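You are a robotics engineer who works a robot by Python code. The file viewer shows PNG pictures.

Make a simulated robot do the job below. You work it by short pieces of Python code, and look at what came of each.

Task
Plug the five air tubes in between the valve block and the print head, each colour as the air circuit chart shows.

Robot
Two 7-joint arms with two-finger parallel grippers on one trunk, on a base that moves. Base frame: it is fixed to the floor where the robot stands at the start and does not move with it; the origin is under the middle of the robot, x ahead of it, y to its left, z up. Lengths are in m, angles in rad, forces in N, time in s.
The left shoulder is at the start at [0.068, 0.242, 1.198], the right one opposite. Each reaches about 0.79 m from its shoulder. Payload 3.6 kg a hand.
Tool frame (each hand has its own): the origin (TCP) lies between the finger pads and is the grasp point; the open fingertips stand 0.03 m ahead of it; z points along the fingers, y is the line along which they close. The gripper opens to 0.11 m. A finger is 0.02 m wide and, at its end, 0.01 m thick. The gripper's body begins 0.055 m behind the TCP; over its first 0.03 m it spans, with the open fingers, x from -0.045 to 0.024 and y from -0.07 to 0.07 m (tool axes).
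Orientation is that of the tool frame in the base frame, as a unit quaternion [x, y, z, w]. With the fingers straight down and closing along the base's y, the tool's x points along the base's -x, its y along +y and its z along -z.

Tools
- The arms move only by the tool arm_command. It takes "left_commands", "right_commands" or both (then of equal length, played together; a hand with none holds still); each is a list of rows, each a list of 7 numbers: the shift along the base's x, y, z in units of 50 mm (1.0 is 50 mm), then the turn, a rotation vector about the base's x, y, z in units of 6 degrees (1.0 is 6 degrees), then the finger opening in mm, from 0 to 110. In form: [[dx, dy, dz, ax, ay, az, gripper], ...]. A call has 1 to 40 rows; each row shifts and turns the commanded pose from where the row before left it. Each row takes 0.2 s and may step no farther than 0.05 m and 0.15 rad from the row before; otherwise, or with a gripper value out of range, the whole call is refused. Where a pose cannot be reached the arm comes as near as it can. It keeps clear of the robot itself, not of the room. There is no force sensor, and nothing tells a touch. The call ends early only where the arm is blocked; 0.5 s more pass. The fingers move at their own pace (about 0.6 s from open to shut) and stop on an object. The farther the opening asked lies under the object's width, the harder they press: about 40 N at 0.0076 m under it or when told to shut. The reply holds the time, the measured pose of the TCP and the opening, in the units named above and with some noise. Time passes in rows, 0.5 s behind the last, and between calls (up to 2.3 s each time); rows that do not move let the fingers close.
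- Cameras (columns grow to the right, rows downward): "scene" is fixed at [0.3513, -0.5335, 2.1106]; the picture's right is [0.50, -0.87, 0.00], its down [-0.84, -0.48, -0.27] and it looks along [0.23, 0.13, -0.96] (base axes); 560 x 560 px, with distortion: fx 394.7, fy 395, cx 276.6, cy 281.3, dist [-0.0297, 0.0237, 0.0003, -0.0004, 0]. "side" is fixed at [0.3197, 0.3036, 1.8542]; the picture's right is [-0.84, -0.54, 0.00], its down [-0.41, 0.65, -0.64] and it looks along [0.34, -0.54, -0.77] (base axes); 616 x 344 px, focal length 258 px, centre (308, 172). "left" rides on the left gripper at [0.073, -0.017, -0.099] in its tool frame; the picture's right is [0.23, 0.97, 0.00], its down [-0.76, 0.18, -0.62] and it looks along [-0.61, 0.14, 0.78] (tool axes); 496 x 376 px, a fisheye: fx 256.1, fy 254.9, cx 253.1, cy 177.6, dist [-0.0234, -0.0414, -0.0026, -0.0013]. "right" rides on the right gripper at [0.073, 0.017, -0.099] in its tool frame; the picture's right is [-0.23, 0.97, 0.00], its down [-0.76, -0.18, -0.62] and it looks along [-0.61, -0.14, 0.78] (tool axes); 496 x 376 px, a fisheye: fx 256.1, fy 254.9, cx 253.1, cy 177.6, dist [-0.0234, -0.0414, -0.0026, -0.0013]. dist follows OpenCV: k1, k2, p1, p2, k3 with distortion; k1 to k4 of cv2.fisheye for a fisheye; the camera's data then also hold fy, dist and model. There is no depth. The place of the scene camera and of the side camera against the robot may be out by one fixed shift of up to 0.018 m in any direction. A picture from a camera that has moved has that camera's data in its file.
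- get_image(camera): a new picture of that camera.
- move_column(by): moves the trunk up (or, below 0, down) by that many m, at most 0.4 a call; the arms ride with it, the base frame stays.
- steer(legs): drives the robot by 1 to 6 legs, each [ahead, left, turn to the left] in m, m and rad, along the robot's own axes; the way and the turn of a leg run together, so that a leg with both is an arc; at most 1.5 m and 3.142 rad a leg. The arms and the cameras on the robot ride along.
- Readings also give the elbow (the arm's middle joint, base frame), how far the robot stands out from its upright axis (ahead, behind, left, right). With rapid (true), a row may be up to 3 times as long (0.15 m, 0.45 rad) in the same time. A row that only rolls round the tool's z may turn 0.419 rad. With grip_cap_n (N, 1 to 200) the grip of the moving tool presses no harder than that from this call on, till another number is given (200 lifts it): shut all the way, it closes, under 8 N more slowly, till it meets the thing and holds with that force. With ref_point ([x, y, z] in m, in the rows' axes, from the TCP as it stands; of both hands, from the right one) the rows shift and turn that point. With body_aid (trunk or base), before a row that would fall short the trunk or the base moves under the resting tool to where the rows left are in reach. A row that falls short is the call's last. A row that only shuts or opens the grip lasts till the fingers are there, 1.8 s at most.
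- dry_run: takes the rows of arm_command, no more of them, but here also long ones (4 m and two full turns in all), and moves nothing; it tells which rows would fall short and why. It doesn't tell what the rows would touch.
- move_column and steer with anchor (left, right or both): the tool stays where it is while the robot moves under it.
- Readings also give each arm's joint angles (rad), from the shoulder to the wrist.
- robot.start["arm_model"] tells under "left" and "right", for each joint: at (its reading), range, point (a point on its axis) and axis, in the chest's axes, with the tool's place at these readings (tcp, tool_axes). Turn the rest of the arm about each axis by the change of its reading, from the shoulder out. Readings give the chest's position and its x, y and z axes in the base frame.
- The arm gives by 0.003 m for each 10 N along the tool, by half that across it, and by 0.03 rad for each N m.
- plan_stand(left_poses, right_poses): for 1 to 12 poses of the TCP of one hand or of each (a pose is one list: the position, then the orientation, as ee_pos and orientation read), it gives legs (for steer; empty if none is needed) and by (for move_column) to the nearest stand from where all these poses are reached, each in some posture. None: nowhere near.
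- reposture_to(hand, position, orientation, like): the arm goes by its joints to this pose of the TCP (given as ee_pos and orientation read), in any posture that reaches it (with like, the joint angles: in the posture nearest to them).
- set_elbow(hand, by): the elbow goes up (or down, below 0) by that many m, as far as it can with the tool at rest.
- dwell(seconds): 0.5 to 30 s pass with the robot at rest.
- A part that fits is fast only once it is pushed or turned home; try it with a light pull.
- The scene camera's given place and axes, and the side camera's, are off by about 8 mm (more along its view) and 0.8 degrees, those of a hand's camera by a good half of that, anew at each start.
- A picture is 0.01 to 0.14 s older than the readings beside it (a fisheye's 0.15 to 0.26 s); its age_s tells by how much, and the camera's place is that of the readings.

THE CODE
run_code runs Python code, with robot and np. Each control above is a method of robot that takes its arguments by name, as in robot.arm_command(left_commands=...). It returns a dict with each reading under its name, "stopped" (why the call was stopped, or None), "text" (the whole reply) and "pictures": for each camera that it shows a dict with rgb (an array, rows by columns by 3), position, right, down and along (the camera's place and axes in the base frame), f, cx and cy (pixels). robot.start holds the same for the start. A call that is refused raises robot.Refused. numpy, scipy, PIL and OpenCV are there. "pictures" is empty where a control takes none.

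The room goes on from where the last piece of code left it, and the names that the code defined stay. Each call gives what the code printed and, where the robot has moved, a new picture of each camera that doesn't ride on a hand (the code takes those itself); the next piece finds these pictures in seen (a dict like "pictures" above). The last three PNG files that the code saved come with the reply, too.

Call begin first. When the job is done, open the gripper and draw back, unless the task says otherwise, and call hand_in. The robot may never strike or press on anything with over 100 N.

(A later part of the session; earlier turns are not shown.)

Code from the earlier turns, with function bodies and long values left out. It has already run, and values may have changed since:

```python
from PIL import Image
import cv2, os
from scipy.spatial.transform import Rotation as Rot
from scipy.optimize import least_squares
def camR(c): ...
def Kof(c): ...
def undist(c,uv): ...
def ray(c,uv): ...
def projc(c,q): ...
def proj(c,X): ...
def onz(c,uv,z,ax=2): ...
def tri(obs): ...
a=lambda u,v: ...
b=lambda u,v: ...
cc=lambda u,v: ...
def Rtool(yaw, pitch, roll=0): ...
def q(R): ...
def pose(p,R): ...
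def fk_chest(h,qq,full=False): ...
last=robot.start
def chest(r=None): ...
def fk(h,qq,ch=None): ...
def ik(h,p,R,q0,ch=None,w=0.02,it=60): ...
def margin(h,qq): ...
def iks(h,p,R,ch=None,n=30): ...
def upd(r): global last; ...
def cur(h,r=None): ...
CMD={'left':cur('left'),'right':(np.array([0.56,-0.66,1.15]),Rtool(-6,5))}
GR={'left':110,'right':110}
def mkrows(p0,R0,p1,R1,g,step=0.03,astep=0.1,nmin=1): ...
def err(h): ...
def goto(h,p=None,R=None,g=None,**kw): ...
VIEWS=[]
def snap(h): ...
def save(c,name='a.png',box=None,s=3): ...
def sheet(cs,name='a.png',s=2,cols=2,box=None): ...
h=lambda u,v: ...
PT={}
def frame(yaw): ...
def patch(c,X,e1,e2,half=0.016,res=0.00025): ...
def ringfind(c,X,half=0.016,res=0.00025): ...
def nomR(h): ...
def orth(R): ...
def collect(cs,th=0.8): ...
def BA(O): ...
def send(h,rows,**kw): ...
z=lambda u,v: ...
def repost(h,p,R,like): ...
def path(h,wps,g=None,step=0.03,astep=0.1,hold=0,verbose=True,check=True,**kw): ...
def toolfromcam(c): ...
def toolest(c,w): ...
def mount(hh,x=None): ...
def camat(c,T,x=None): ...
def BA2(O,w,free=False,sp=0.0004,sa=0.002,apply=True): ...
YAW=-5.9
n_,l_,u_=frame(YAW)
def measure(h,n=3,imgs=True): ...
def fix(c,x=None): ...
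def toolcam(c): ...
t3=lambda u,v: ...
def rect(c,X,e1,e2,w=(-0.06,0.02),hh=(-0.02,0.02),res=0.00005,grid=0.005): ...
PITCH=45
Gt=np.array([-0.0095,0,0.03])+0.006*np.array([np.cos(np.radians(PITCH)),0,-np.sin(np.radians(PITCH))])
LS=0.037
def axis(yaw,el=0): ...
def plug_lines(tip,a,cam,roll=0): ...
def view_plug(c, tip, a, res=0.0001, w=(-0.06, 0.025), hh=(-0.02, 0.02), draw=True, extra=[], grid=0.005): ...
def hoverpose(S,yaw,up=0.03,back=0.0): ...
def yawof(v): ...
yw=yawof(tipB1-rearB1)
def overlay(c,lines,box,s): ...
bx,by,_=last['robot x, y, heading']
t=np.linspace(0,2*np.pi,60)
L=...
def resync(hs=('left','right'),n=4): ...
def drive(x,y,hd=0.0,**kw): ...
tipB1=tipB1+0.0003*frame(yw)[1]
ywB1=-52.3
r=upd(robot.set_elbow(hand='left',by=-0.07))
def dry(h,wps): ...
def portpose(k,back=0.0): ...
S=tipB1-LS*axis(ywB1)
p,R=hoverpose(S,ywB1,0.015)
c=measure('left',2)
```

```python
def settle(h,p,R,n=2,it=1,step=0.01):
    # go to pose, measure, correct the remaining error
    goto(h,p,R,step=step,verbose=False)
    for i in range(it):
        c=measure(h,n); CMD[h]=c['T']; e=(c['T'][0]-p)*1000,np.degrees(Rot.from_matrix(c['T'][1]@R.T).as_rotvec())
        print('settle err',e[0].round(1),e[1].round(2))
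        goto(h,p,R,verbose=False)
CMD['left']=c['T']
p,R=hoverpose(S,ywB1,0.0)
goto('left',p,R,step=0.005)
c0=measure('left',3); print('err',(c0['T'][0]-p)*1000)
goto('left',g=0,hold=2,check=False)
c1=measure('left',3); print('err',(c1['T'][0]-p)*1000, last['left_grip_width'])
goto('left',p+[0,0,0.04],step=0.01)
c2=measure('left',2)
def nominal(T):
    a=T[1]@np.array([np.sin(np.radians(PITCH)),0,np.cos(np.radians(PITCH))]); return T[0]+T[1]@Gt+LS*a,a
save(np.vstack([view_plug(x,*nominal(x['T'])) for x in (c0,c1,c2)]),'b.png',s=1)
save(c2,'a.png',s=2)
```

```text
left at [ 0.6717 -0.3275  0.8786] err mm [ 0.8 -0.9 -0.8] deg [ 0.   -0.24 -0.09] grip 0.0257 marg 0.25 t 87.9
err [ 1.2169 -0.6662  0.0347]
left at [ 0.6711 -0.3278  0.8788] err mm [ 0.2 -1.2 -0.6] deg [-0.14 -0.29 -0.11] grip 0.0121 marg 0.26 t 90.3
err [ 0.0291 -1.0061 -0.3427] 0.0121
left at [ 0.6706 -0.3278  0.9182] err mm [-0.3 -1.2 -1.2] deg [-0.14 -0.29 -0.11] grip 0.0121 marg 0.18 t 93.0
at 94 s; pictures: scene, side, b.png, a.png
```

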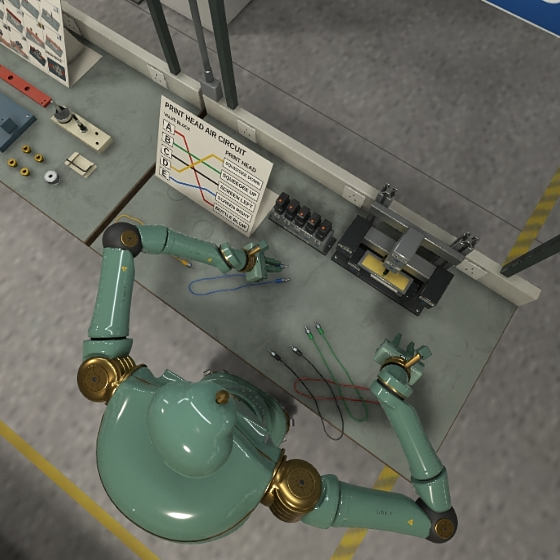

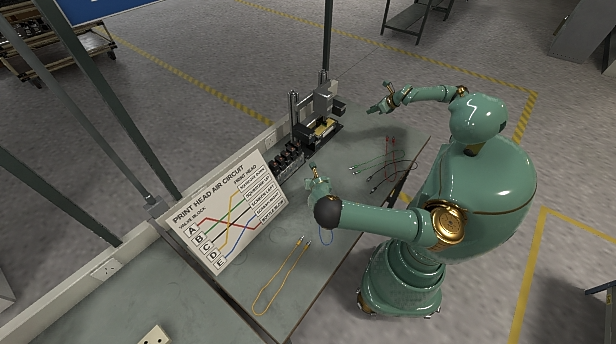

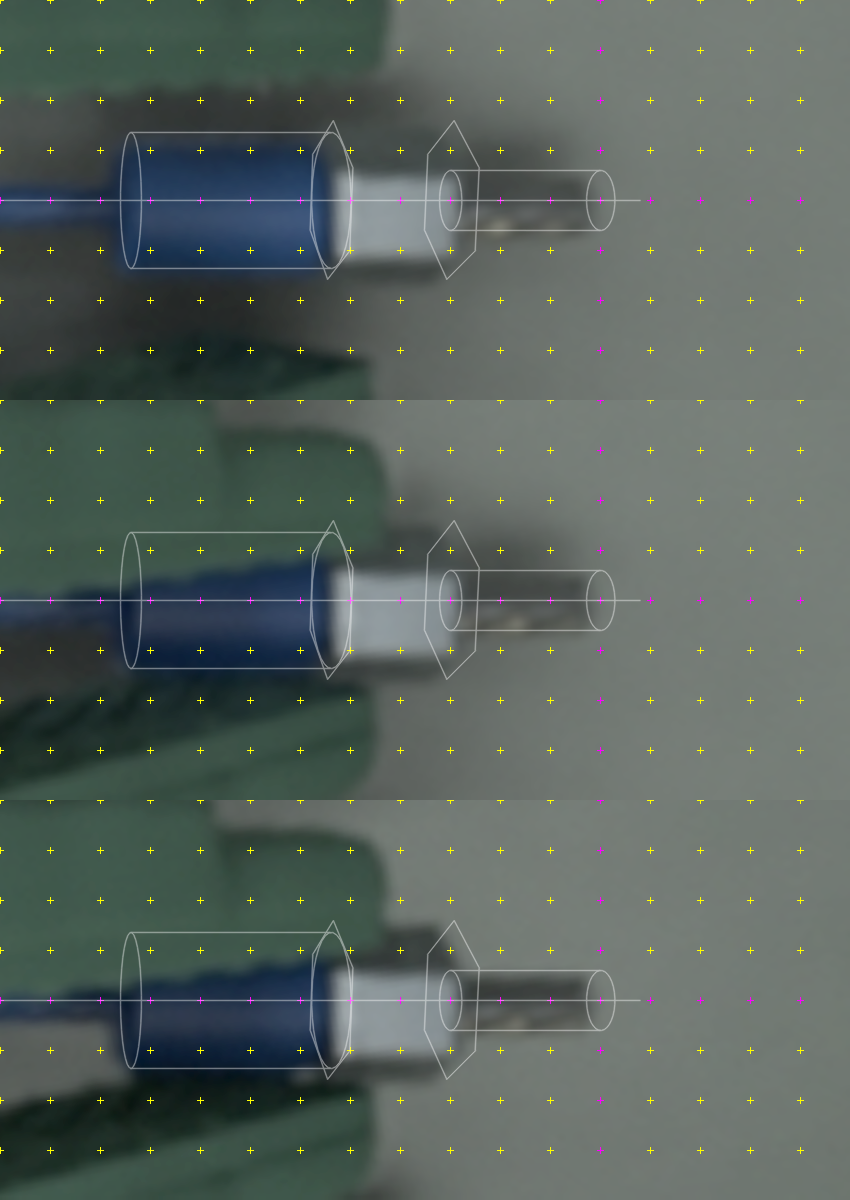

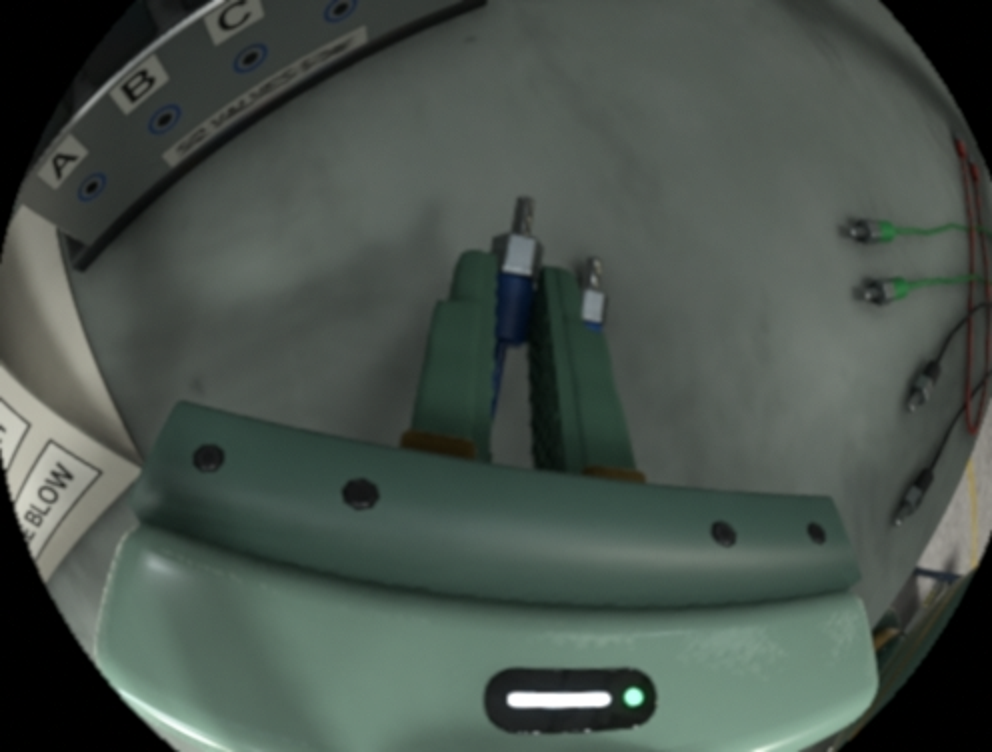

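```python
p,R=portpose('E',0.03)
path('left',[(p-0.02*n_+[0,0,0.02],R),(p,R)],step=0.02,astep=0.07)
print(last['left_joint angles'])
print(dry('right',[([0.64,-0.62,1.0],Rtool(40,20)),([0.70,-0.53,0.93],Rtool(60,10))]))
for s in iks('right',[0.70,-0.53,0.93],Rtool(60,10))[:5]: print('  ',s.round(2),margin('right',s).min().round(2),fk('right',s)[2][3])
cL=measure('left',3); print((cL['T'][0]-p)*1000)
save(cL,'a.png',s=3)
```

```text
left at [ 0.7288 -0.4059  0.9166] err mm [ 0.6 -0.7 -1.4] deg [ 0.34 -0.24 -0.04] grip 0.0121 marg 0.55 t 97.3
[1.681, 0.159, -2.019, 1.445, 1.016, -1.162, -1.176]
every row is in reach
   [ 0.78  0.65 -0.87  1.46 -1.11  0.56 -1.49] 1.05 [ 0.3538 -0.8291  0.9971]
   [ 0.72  0.6  -0.75  1.46 -1.27  0.63 -1.44] 1.0 [ 0.347  -0.8186  0.9831]
   [ 0.72  0.6  -0.75  1.46 -1.28  0.64 -1.44] 1.0 [ 0.3466 -0.818   0.9824]
   [ 1.17  0.76 -1.52  1.46  0.06  0.39 -2.27] 0.74 [ 0.3932 -0.8542  1.0724]
   [ 0.53  0.28 -0.23  1.46  1.82 -1.09  2.28] 0.68 [ 0.3228 -0.7385  0.9281]
[ 0.6401 -1.0929 -1.399 ]
at 99 s; pictures: scene, side, a.png
```

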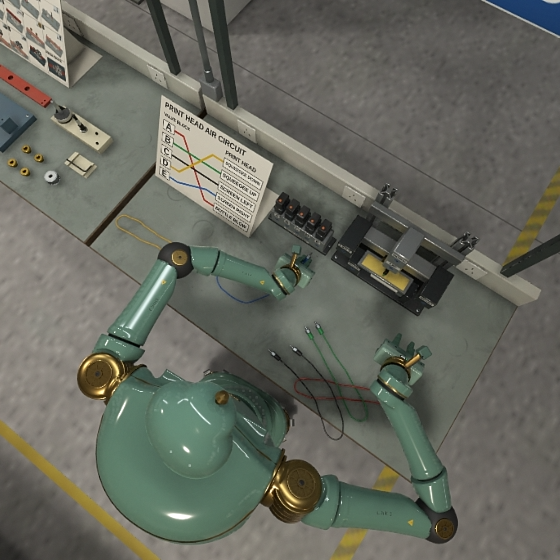

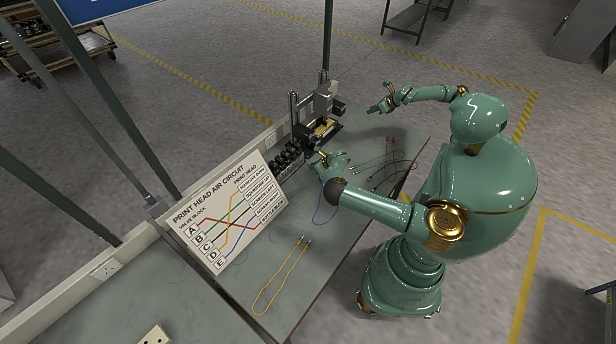

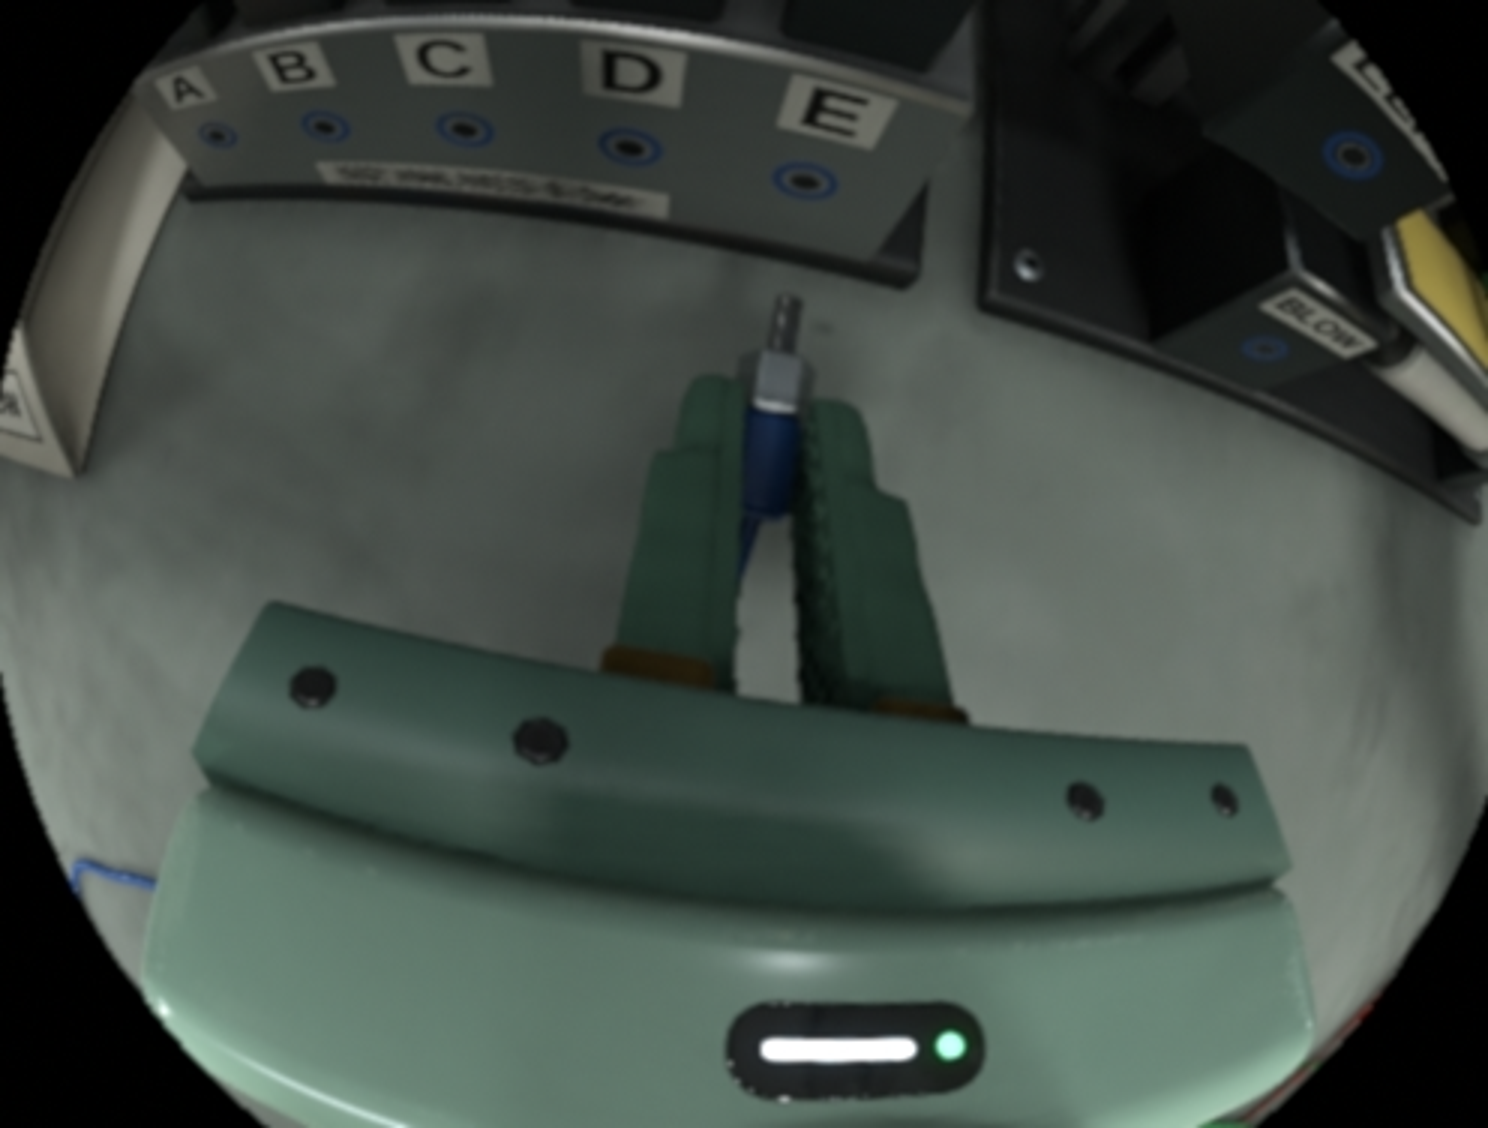

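```python
def refine(c,keys=None,sp=0.0004,sa=0.0015,th=0.8,verbose=True):
    obs=[]
    for k in (keys or PT):
        if np.linalg.norm(PT[k]-c['position'])>0.3: continue
        f=ringfind(c,PT[k],half=0.013)
        if f and f[1]>th: obs.append((k,f[0],f[2]-PT[k]))
    if not obs:
        print('no rings'); return c
    T=c['T']; X=np.array([PT[o[0]] for o in obs]); U=np.array([o[1] for o in obs])
    mk=lambda d:(T[0]+d[:3],Rot.from_rotvec(d[3:]).as_matrix()@T[1])
    s=least_squares(lambda d:np.r_[(proj(camat(c,mk(d)),X)-U).ravel()/0.15,d[:3]/sp,d[3:]/sa],np.zeros(6),x_scale=0.001,loss='soft_l1',f_scale=2)
    if verbose: print(c['hand'],'rings',[o[0] for o in obs],'shift',(s.x[:3]*1000).round(2),np.degrees(s.x[3:]).round(2),'res px',np.abs(s.fun[:-6]*0.15).max().round(2))
    return camat(c,mk(s.x))
path('right',[([0.64,-0.62,1.0],Rtool(40,20)),([0.70,-0.53,0.93],Rtool(60,10))],g=110)
cR=measure('right',3)
cR=refine(cR); cL=refine(cL)
tip,a=nominal(cL['T']); tip=tip-0.0015*a
print('tip-port (n,l,u) mm',[round((tip-PT['E'])@e*1000,2) for e in (n_,l_,u_)])
save(cR,'a.png',s=3)
save(np.vstack([view_plug(x,tip,a,w=(-0.06,0.045),extra=[[*[PT['E']+0.0032*(np.cos(t)*l_+np.sin(t)*u_) for t in np.linspace(0,6.3,20)]]]) for x in (cL,cR)]),'b.png',s=1.5)
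```

```text
right at [ 0.7    -0.5295  0.9296] err mm [ 0.   0.5 -0.4] deg [ 0.21 -0.22  0.23] grip 0.1097 marg 0.37 t 102.2
right rings ['LEFT', 'E'] shift [-0.37  0.56 -0.12] [-0.16 -0.04 -0.  ] res px 0.16
left rings ['LEFT', 'BLOW', 'B', 'C', 'D', 'E'] shift [0.76 0.3  0.35] [ 0.   -0.03 -0.02] res px 0.12
tip-port (n,l,u) mm [np.float64(-29.94), np.float64(-0.57), np.float64(-0.84)]
at 104 s; pictures: scene, side, a.png, b.png
```

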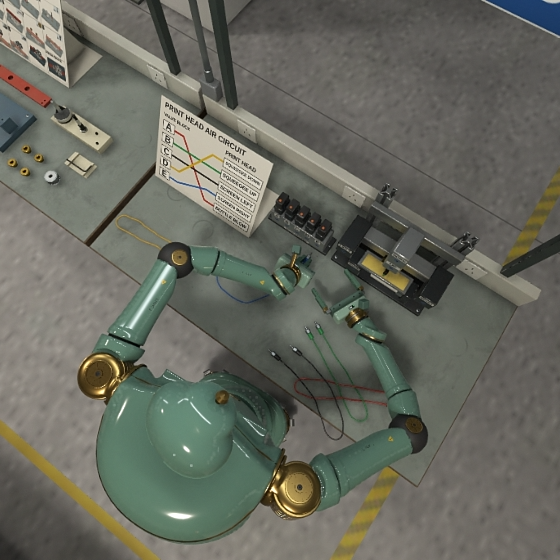

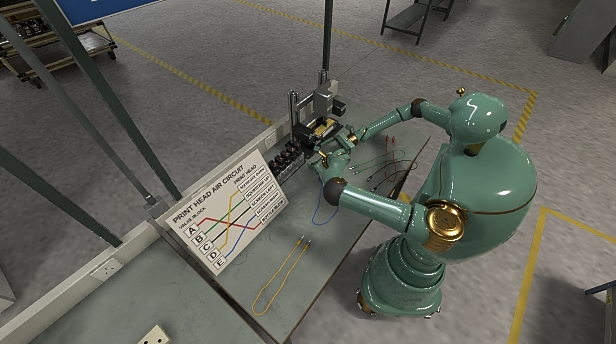

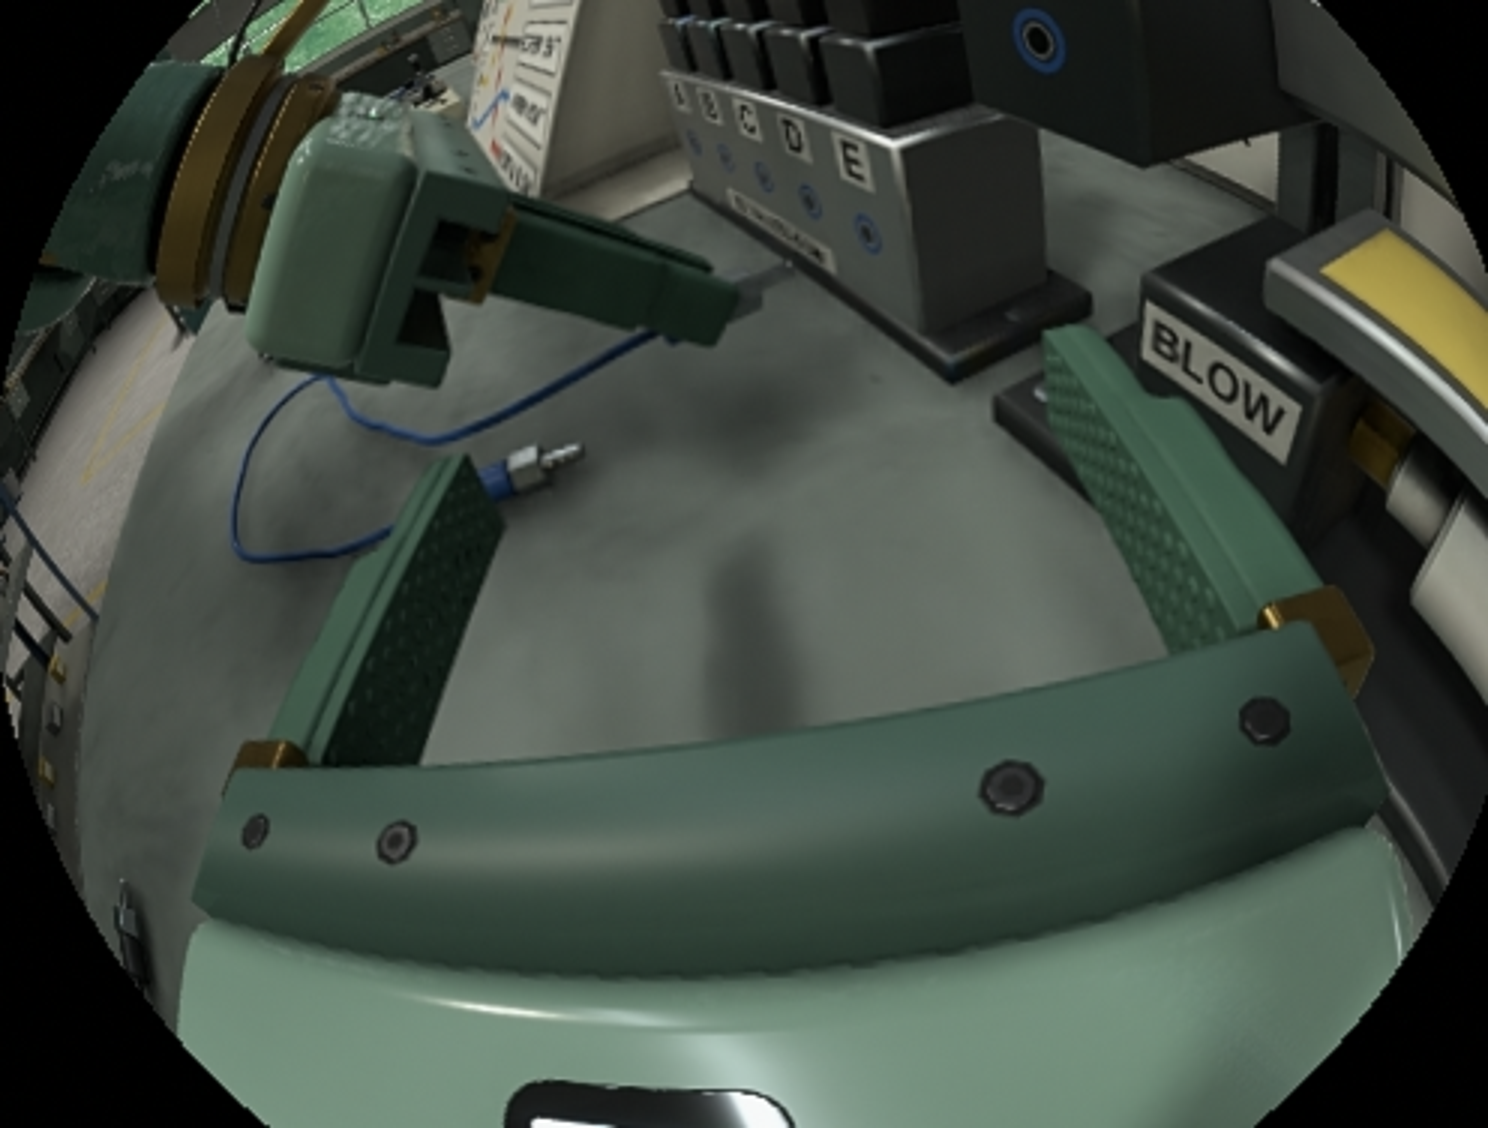

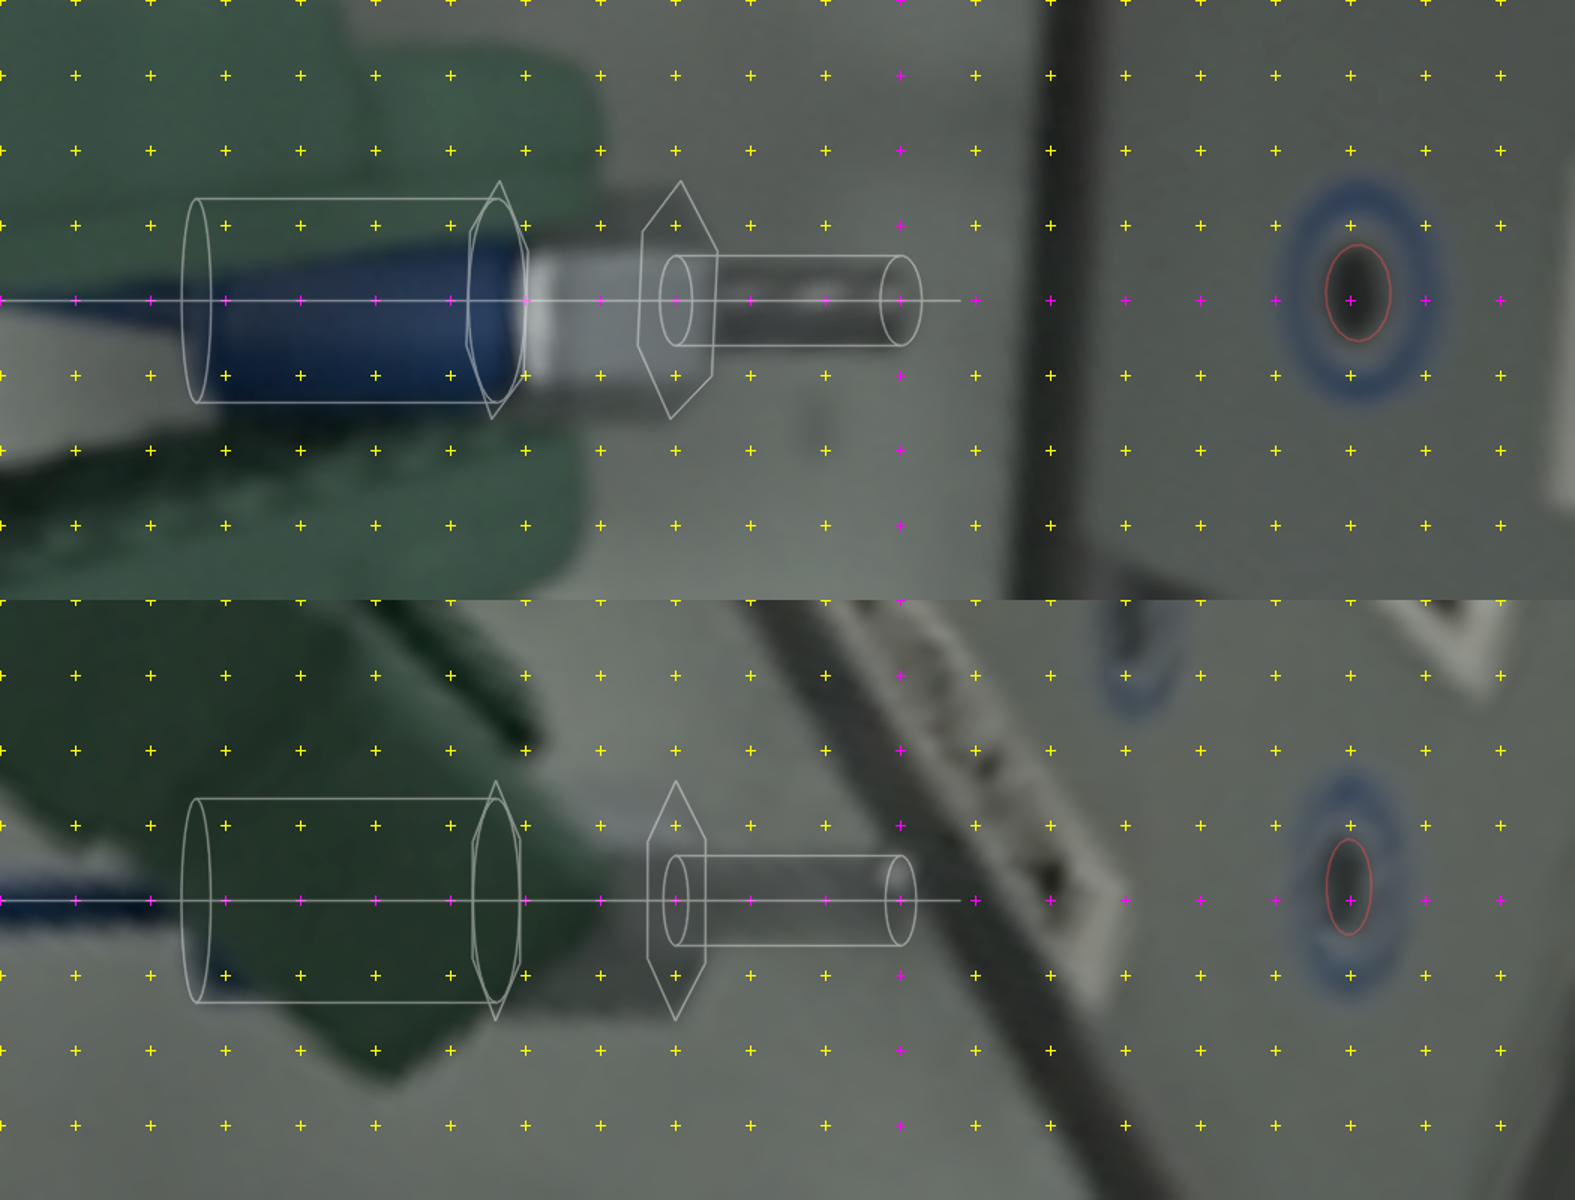

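```python
HOLD={}
def sethold(h,da=0,dl=0,du=0,dyaw=0,del_=0):
    th=np.radians(PITCH); f=np.array([np.sin(th),0,np.cos(th)]); up=np.array([np.cos(th),0,-np.sin(th)]); lf=np.cross(up,f)
    a=f+np.radians(dyaw)*lf+np.radians(del_)*up
    HOLD[h]=(Gt+(LS+da/1000)*f+dl/1000*lf+du/1000*up,a/np.linalg.norm(a))
def held(h,T): return T[0]+T[1]@HOLD[h][0],T[1]@HOLD[h][1]
def holdpose(h,k,back):
    R=Rtool(YAW,PITCH); a=R@HOLD[h][1]; R=Rot.from_rotvec(np.cross(a,n_)).as_matrix()@R
    return PT[k]-back*n_-R@HOLD[h][0],R
def rel(h,T,k):
    tip,a=held(h,T); return np.array([(tip-PT[k])@e*1000 for e in (n_,l_,u_)]).round(2),np.degrees([a@l_,a@u_]).round(2)
def ringpts(k): return np.array([PT[k]+0.0032*(np.cos(t)*l_+np.sin(t)*u_) for t in np.linspace(0,6.3,20)])
def look(h,k,other=False,n=2,name='b.png',w=(-0.06,0.03),s=1.5):
    c=refine(measure(h,n)); print('tip-port',*rel(h,c['T'],k)); cs=[c]
    if other: cs.append(refine(measure('right' if h=='left' else 'left',n)))
    tip,a=held(h,c['T'])
    save(np.vstack([view_plug(x,tip,a,w=w,hh=(-0.015,0.015),extra=[ringpts(k)]) for x in cs]),name,s=s)
    return cs
sethold('left',-1.5,-0.3,0.1,0.5,0)
CMD['left']=cL['T']
goto('left',*holdpose('left','E',0.003),step=0.006)
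cs=look('left','E',True)
```

```text
left at [ 0.7545 -0.4081  0.9172] err mm [-2.1 -0.7 -0.7] deg [-0.3   0.01 -0.06] grip 0.0121 marg 0.53 t 105.0
left rings ['LEFT', 'B', 'C', 'D', 'E'] shift [ 0.92  0.48 -0.14] [ 0.04  0.02 -0.02] res px 0.12
tip-port [-3.33 -1.01 -0.34] [-0.03  0.03]
right rings ['LEFT'] shift [-0.49  0.61 -0.03] [-0.02 -0.01  0.05] res px 0.06
at 107 s; pictures: scene, side, b.png
```

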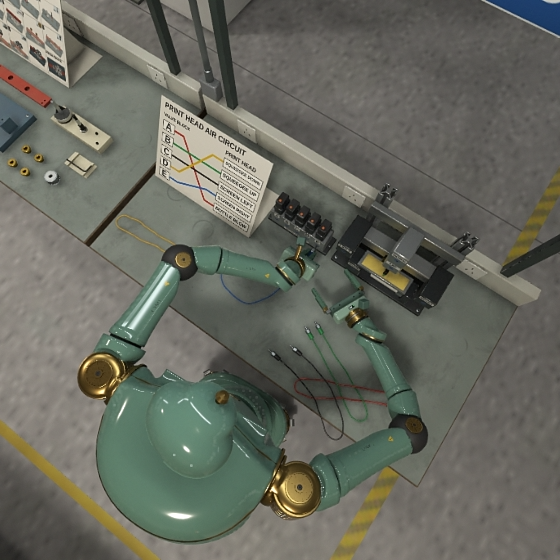

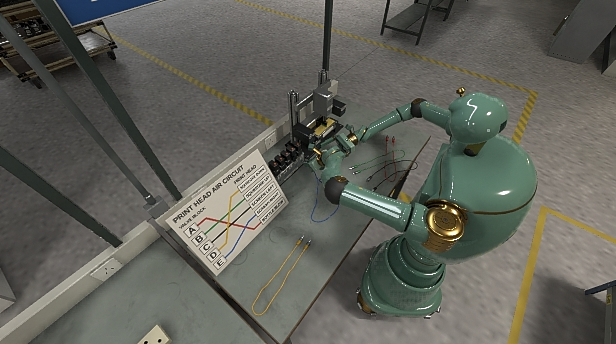

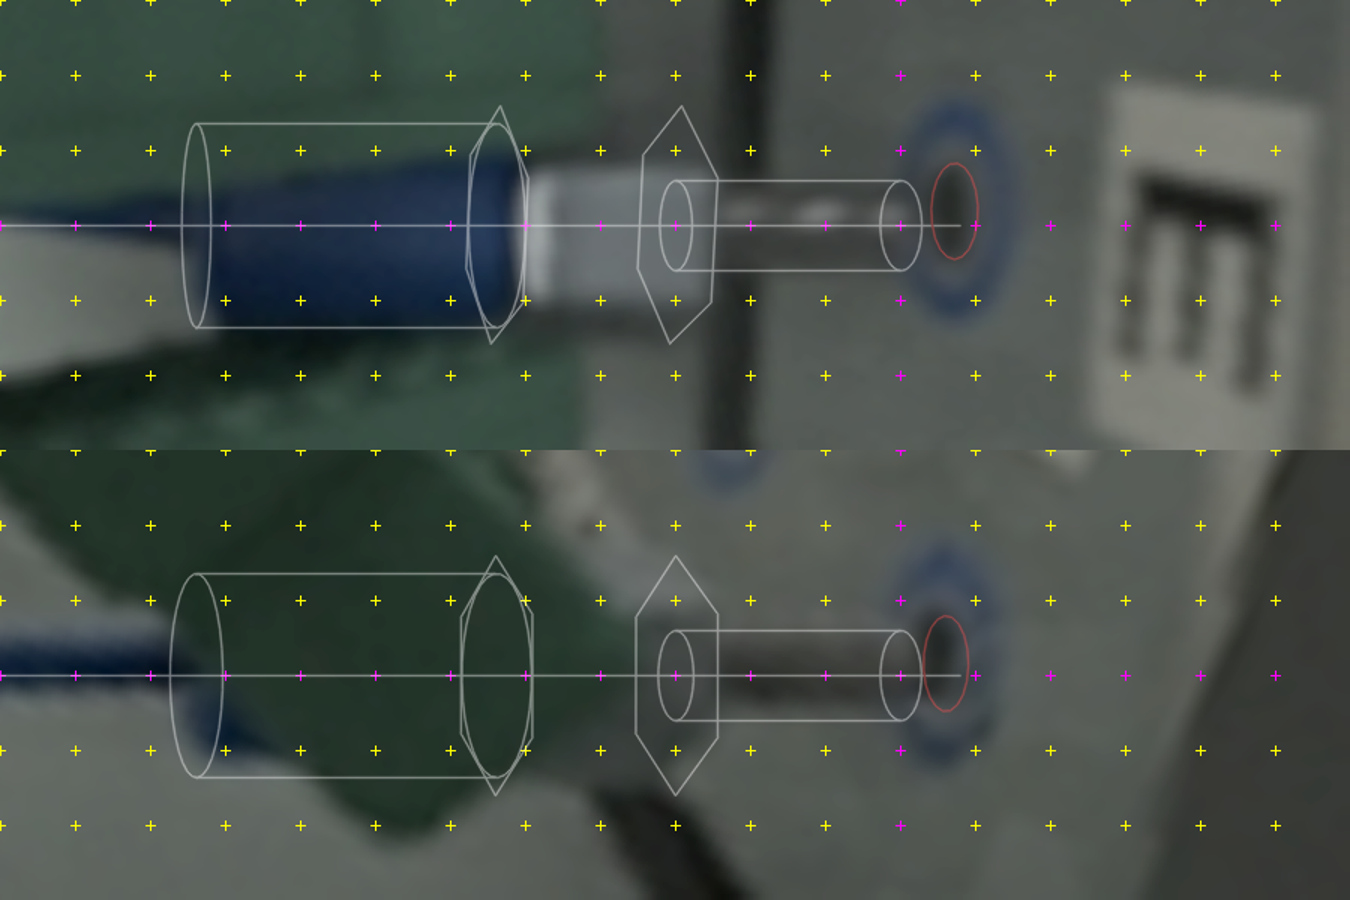

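```python
CMD['left']=cs[0]['T']
goto('left',*holdpose('left','E',0.002),step=0.006)
cs=look('left','E',False,name='a.png')
e=rel('left',cs[0]['T'],'E')[0]
if max(abs(e[1:]))<0.6:
    goto('left',CMD['left'][0]+0.009*n_-e[1]/1000*l_*0.5-e[2]/1000*u_*0.5,step=0.002)
    cs=look('left','E',True)
```

```text
left at [ 0.7581 -0.4082  0.917 ] err mm [ 0.5 -0.7 -0.9] deg [ 0.23  0.38 -0.09] grip 0.0121 marg 0.52 t 107.5
left rings ['LEFT', 'B', 'C', 'D'] shift [0.44 0.44 0.4 ] [-0.04  0.    0.05] res px 0.05
tip-port [-1.66 -0.45 -0.1 ] [-0.07 -0.35]
left at [ 0.7638 -0.408   0.9176] err mm [-2.8  0.2 -0.3] deg [ 0.23  0.49 -0.09] grip 0.0121 marg 0.51 t 109.7
left rings ['LEFT', 'B', 'C', 'D'] shift [0.81 0.35 0.49] [-0.02 -0.02 -0.02] res px 0.11
tip-port [ 5.14  0.19 -0.38] [-0.1  -0.57]
right rings ['LEFT'] shift [-0.43  0.54  0.02] [-0.02 -0.02  0.05] res px 0.05
at 112 s; pictures: scene, side, a.png, b.png
```

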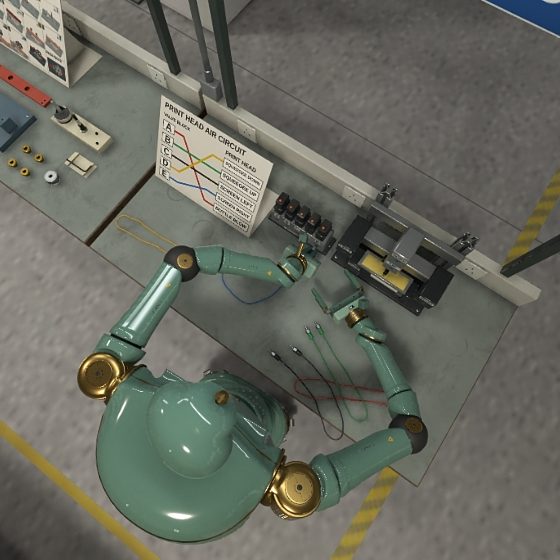

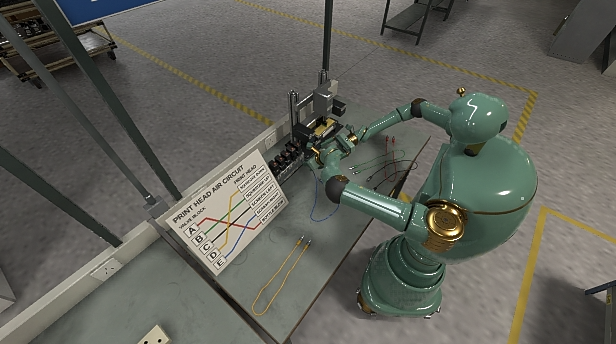

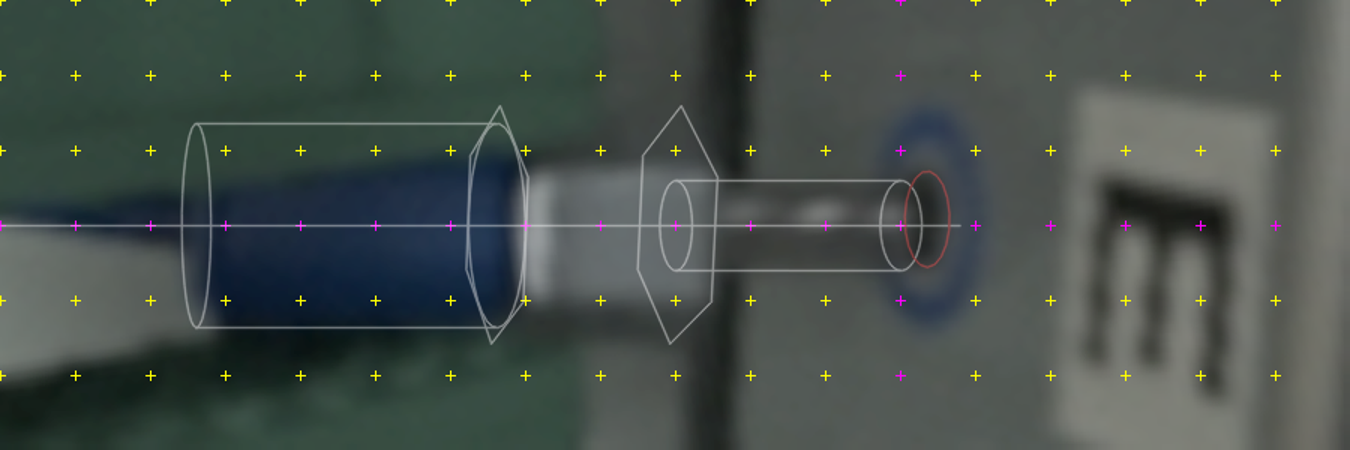

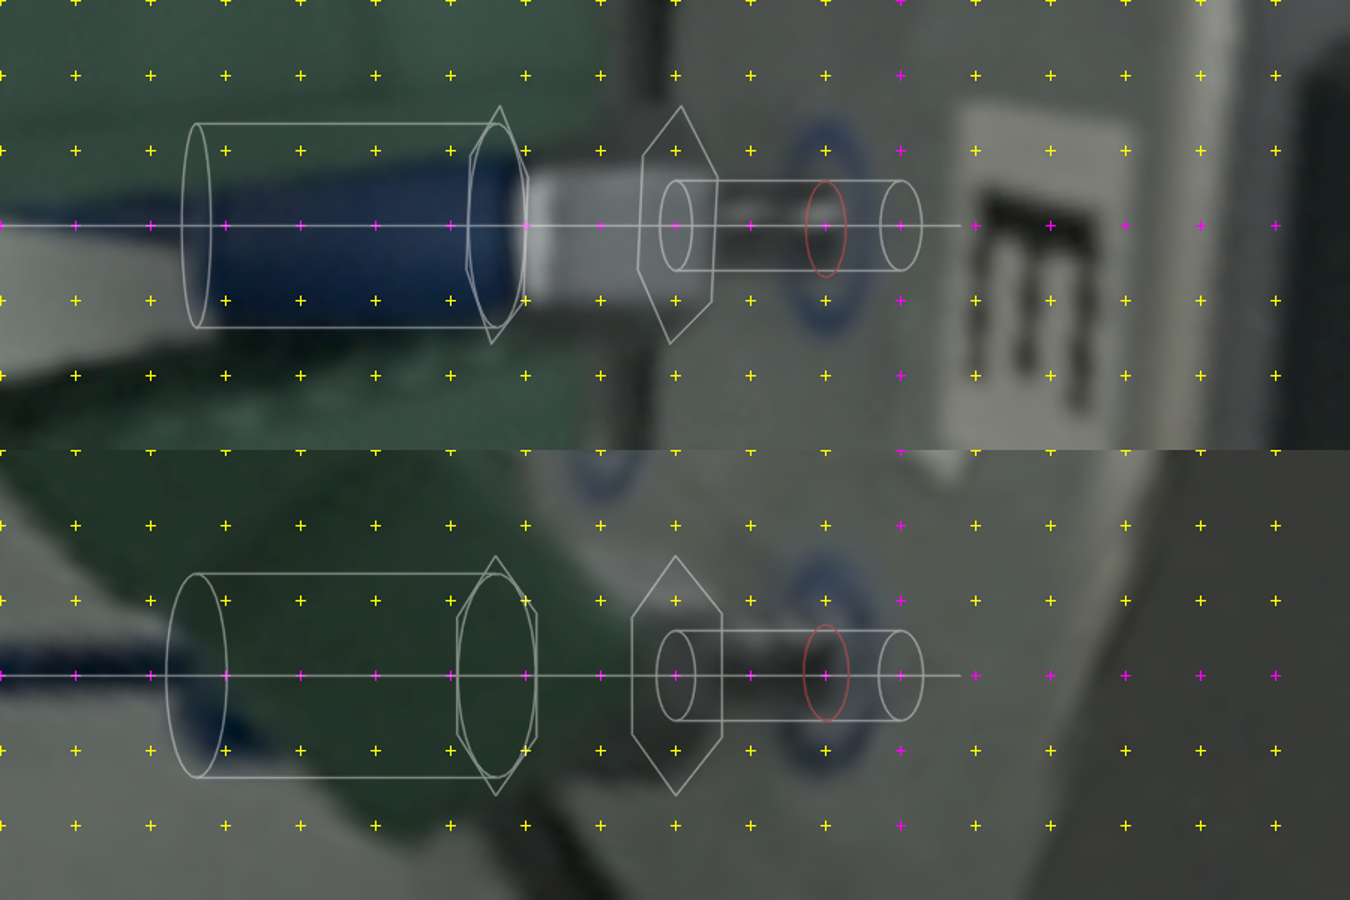

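```python
def push(h,k,d,other=False,name='b.png'):
    goto(h,CMD[h][0]+d*n_,step=0.002,verbose=False)
    print('cmd',rel(h,CMD[h],k)[0],end=' ')
    c=refine(measure(h,2),verbose=False); print('real',*rel(h,c['T'],k),'grip',last[h+'_grip_width']); return c
ims=[]
for d in [0.005,0.004,0.003,0.002]:
    c=push('left','E',d); ims.append(view_plug(c,*held('left',c['T']),w=(-0.06,0.01),hh=(-0.012,0.012),extra=[ringpts('E')]))
c=refine(measure('right',2)); ims.append(view_plug(c,*held('left',measure('left',2)['T']),w=(-0.06,0.01),hh=(-0.012,0.012),draw=False))
save(np.vstack(ims),'b.png',s=1.2)
```

```text
cmd [12.    0.23  0.05] real [ 9.39  0.18 -0.4 ] [-0.18 -0.67] grip 0.0121
cmd [16.    0.23  0.05] real [12.77  0.09 -0.48] [-0.09 -0.98] grip 0.0121
cmd [19.    0.23  0.05] real [15.02  0.08 -0.42] [-0.18 -1.05] grip 0.0121
cmd [21.    0.23  0.05] real [15.11  0.08 -0.35] [ 0.1  -1.04] grip 0.0121
right rings ['LEFT'] shift [-1.07  0.87 -0.62] [-0.03  0.02  0.07] res px 0.08
at 120 s; pictures: scene, side, b.png
```

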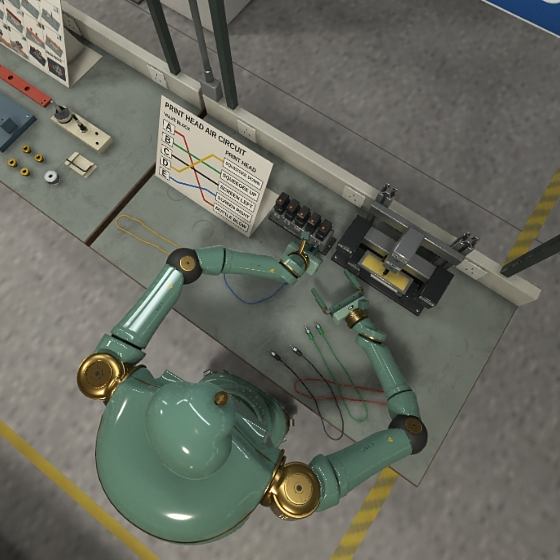

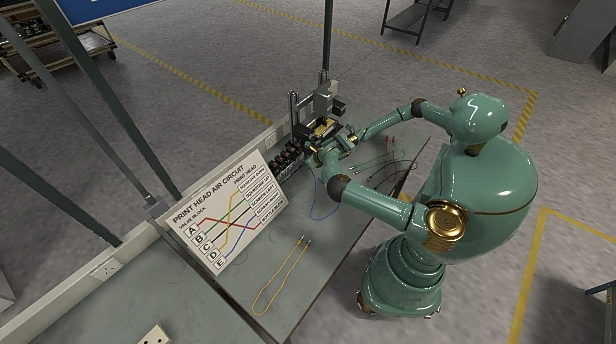

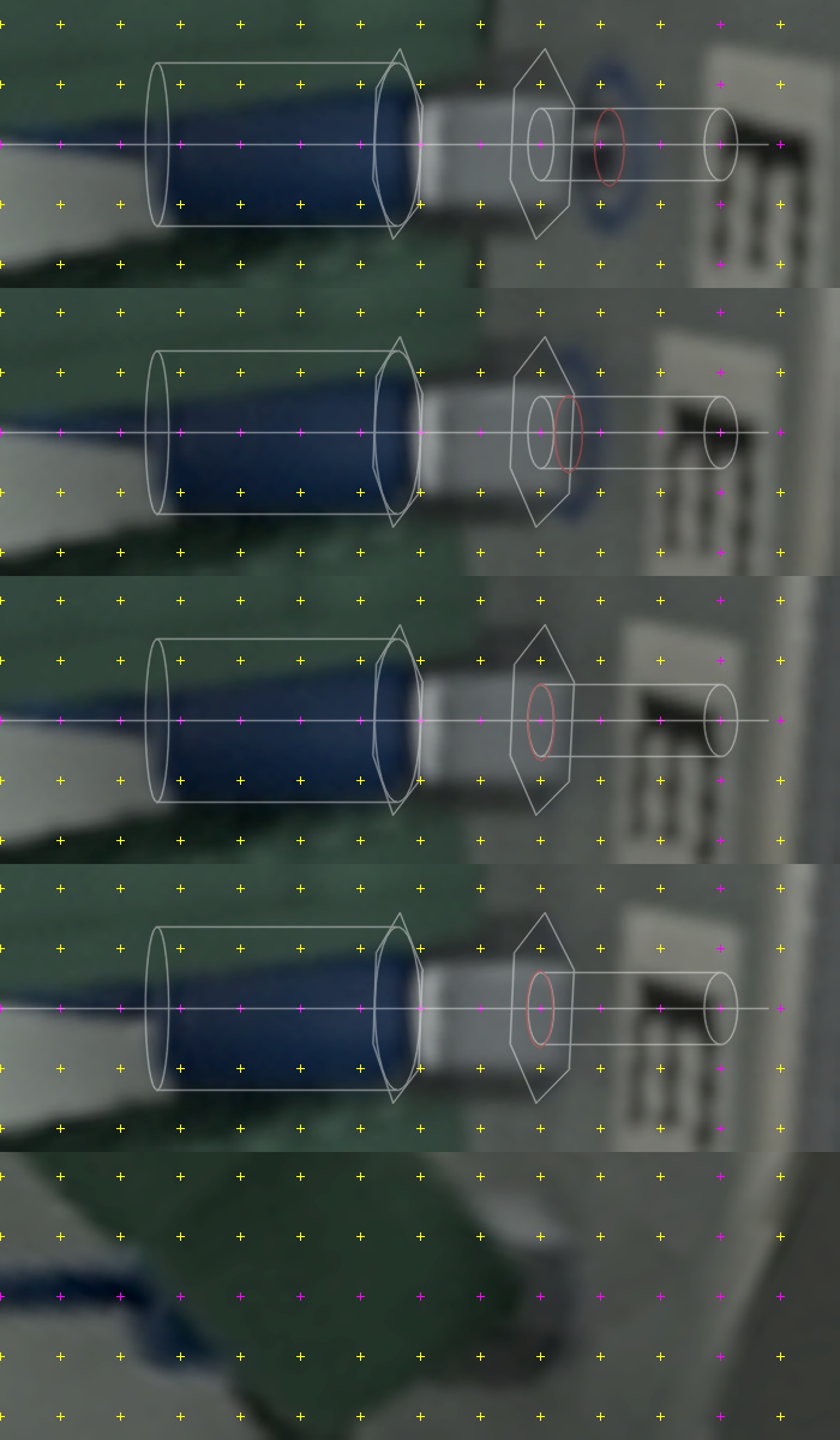

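```python
for d in [0.001,-0.007,-0.002,-0.0015]:
    c=push('left','E',d)
save(view_plug(c,*held('left',c['T']),w=(-0.06,0.01),hh=(-0.012,0.012),extra=[ringpts('E')]),'b.png',s=1.5)
```

```text
cmd [22.    0.23  0.05] real [15.09  0.04 -0.41] [ 0.02 -1.19] grip 0.0121
cmd [15.    0.23  0.05] real [15.11  0.09 -0.32] [-0.17 -0.38] grip 0.0121
cmd [13.    0.23  0.05] real [15.07  0.03 -0.35] [-0.3  -0.33] grip 0.0121
cmd [11.5   0.23  0.05] real [15.02  0.14 -0.28] [-0.38 -0.31] grip 0.0121
at 127 s; pictures: scene, side, b.png
```

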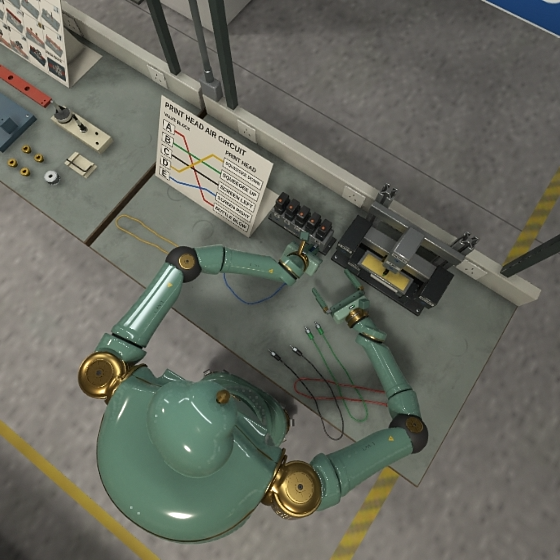

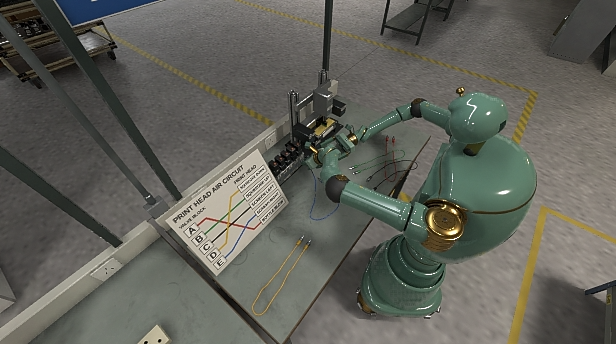

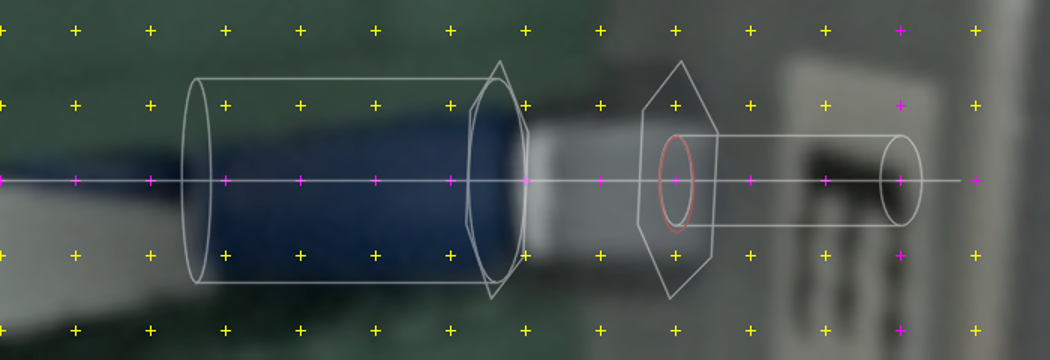

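```python
def release(h,k,g=28):
    e=rel(h,CMD[h],k)[0][0]
    goto(h,CMD[h][0]+(15.5-e)/1000*n_,step=0.003,verbose=False)
    goto(h,g=g,hold=2,check=False,verbose=False)
    p=CMD[h][0]
    path(h,[(p-0.008*n_+[0,0,0.02],None),(p-0.04*n_+[0,0,0.04],None)],step=0.01)
release('left','E')
cl=refine(measure('left',1)); cr=refine(measure('right',1))
sheet([cl,cr])
save(np.vstack([view_plug(x,PT['E']+0.015*n_,n_,w=(-0.07,0.01),hh=(-0.012,0.012)) for x in (cl,cr)]),'b.png',s=1.5)
```

```text
left at [ 0.7364 -0.4047  0.9586] err mm [1.2 0.2 0.7] deg [0.29 0.02 0.32] grip 0.0282 marg 0.59 t 130.1
left rings ['LEFT', 'B', 'C', 'D'] shift [-0.6   0.24 -0.4 ] [ 0.02  0.03 -0.01] res px 0.08
right rings ['LEFT'] shift [-0.25  0.56  0.67] [-0.01 -0.05  0.04] res px 0.05
at 131 s; pictures: scene, side, a.png, b.png
```

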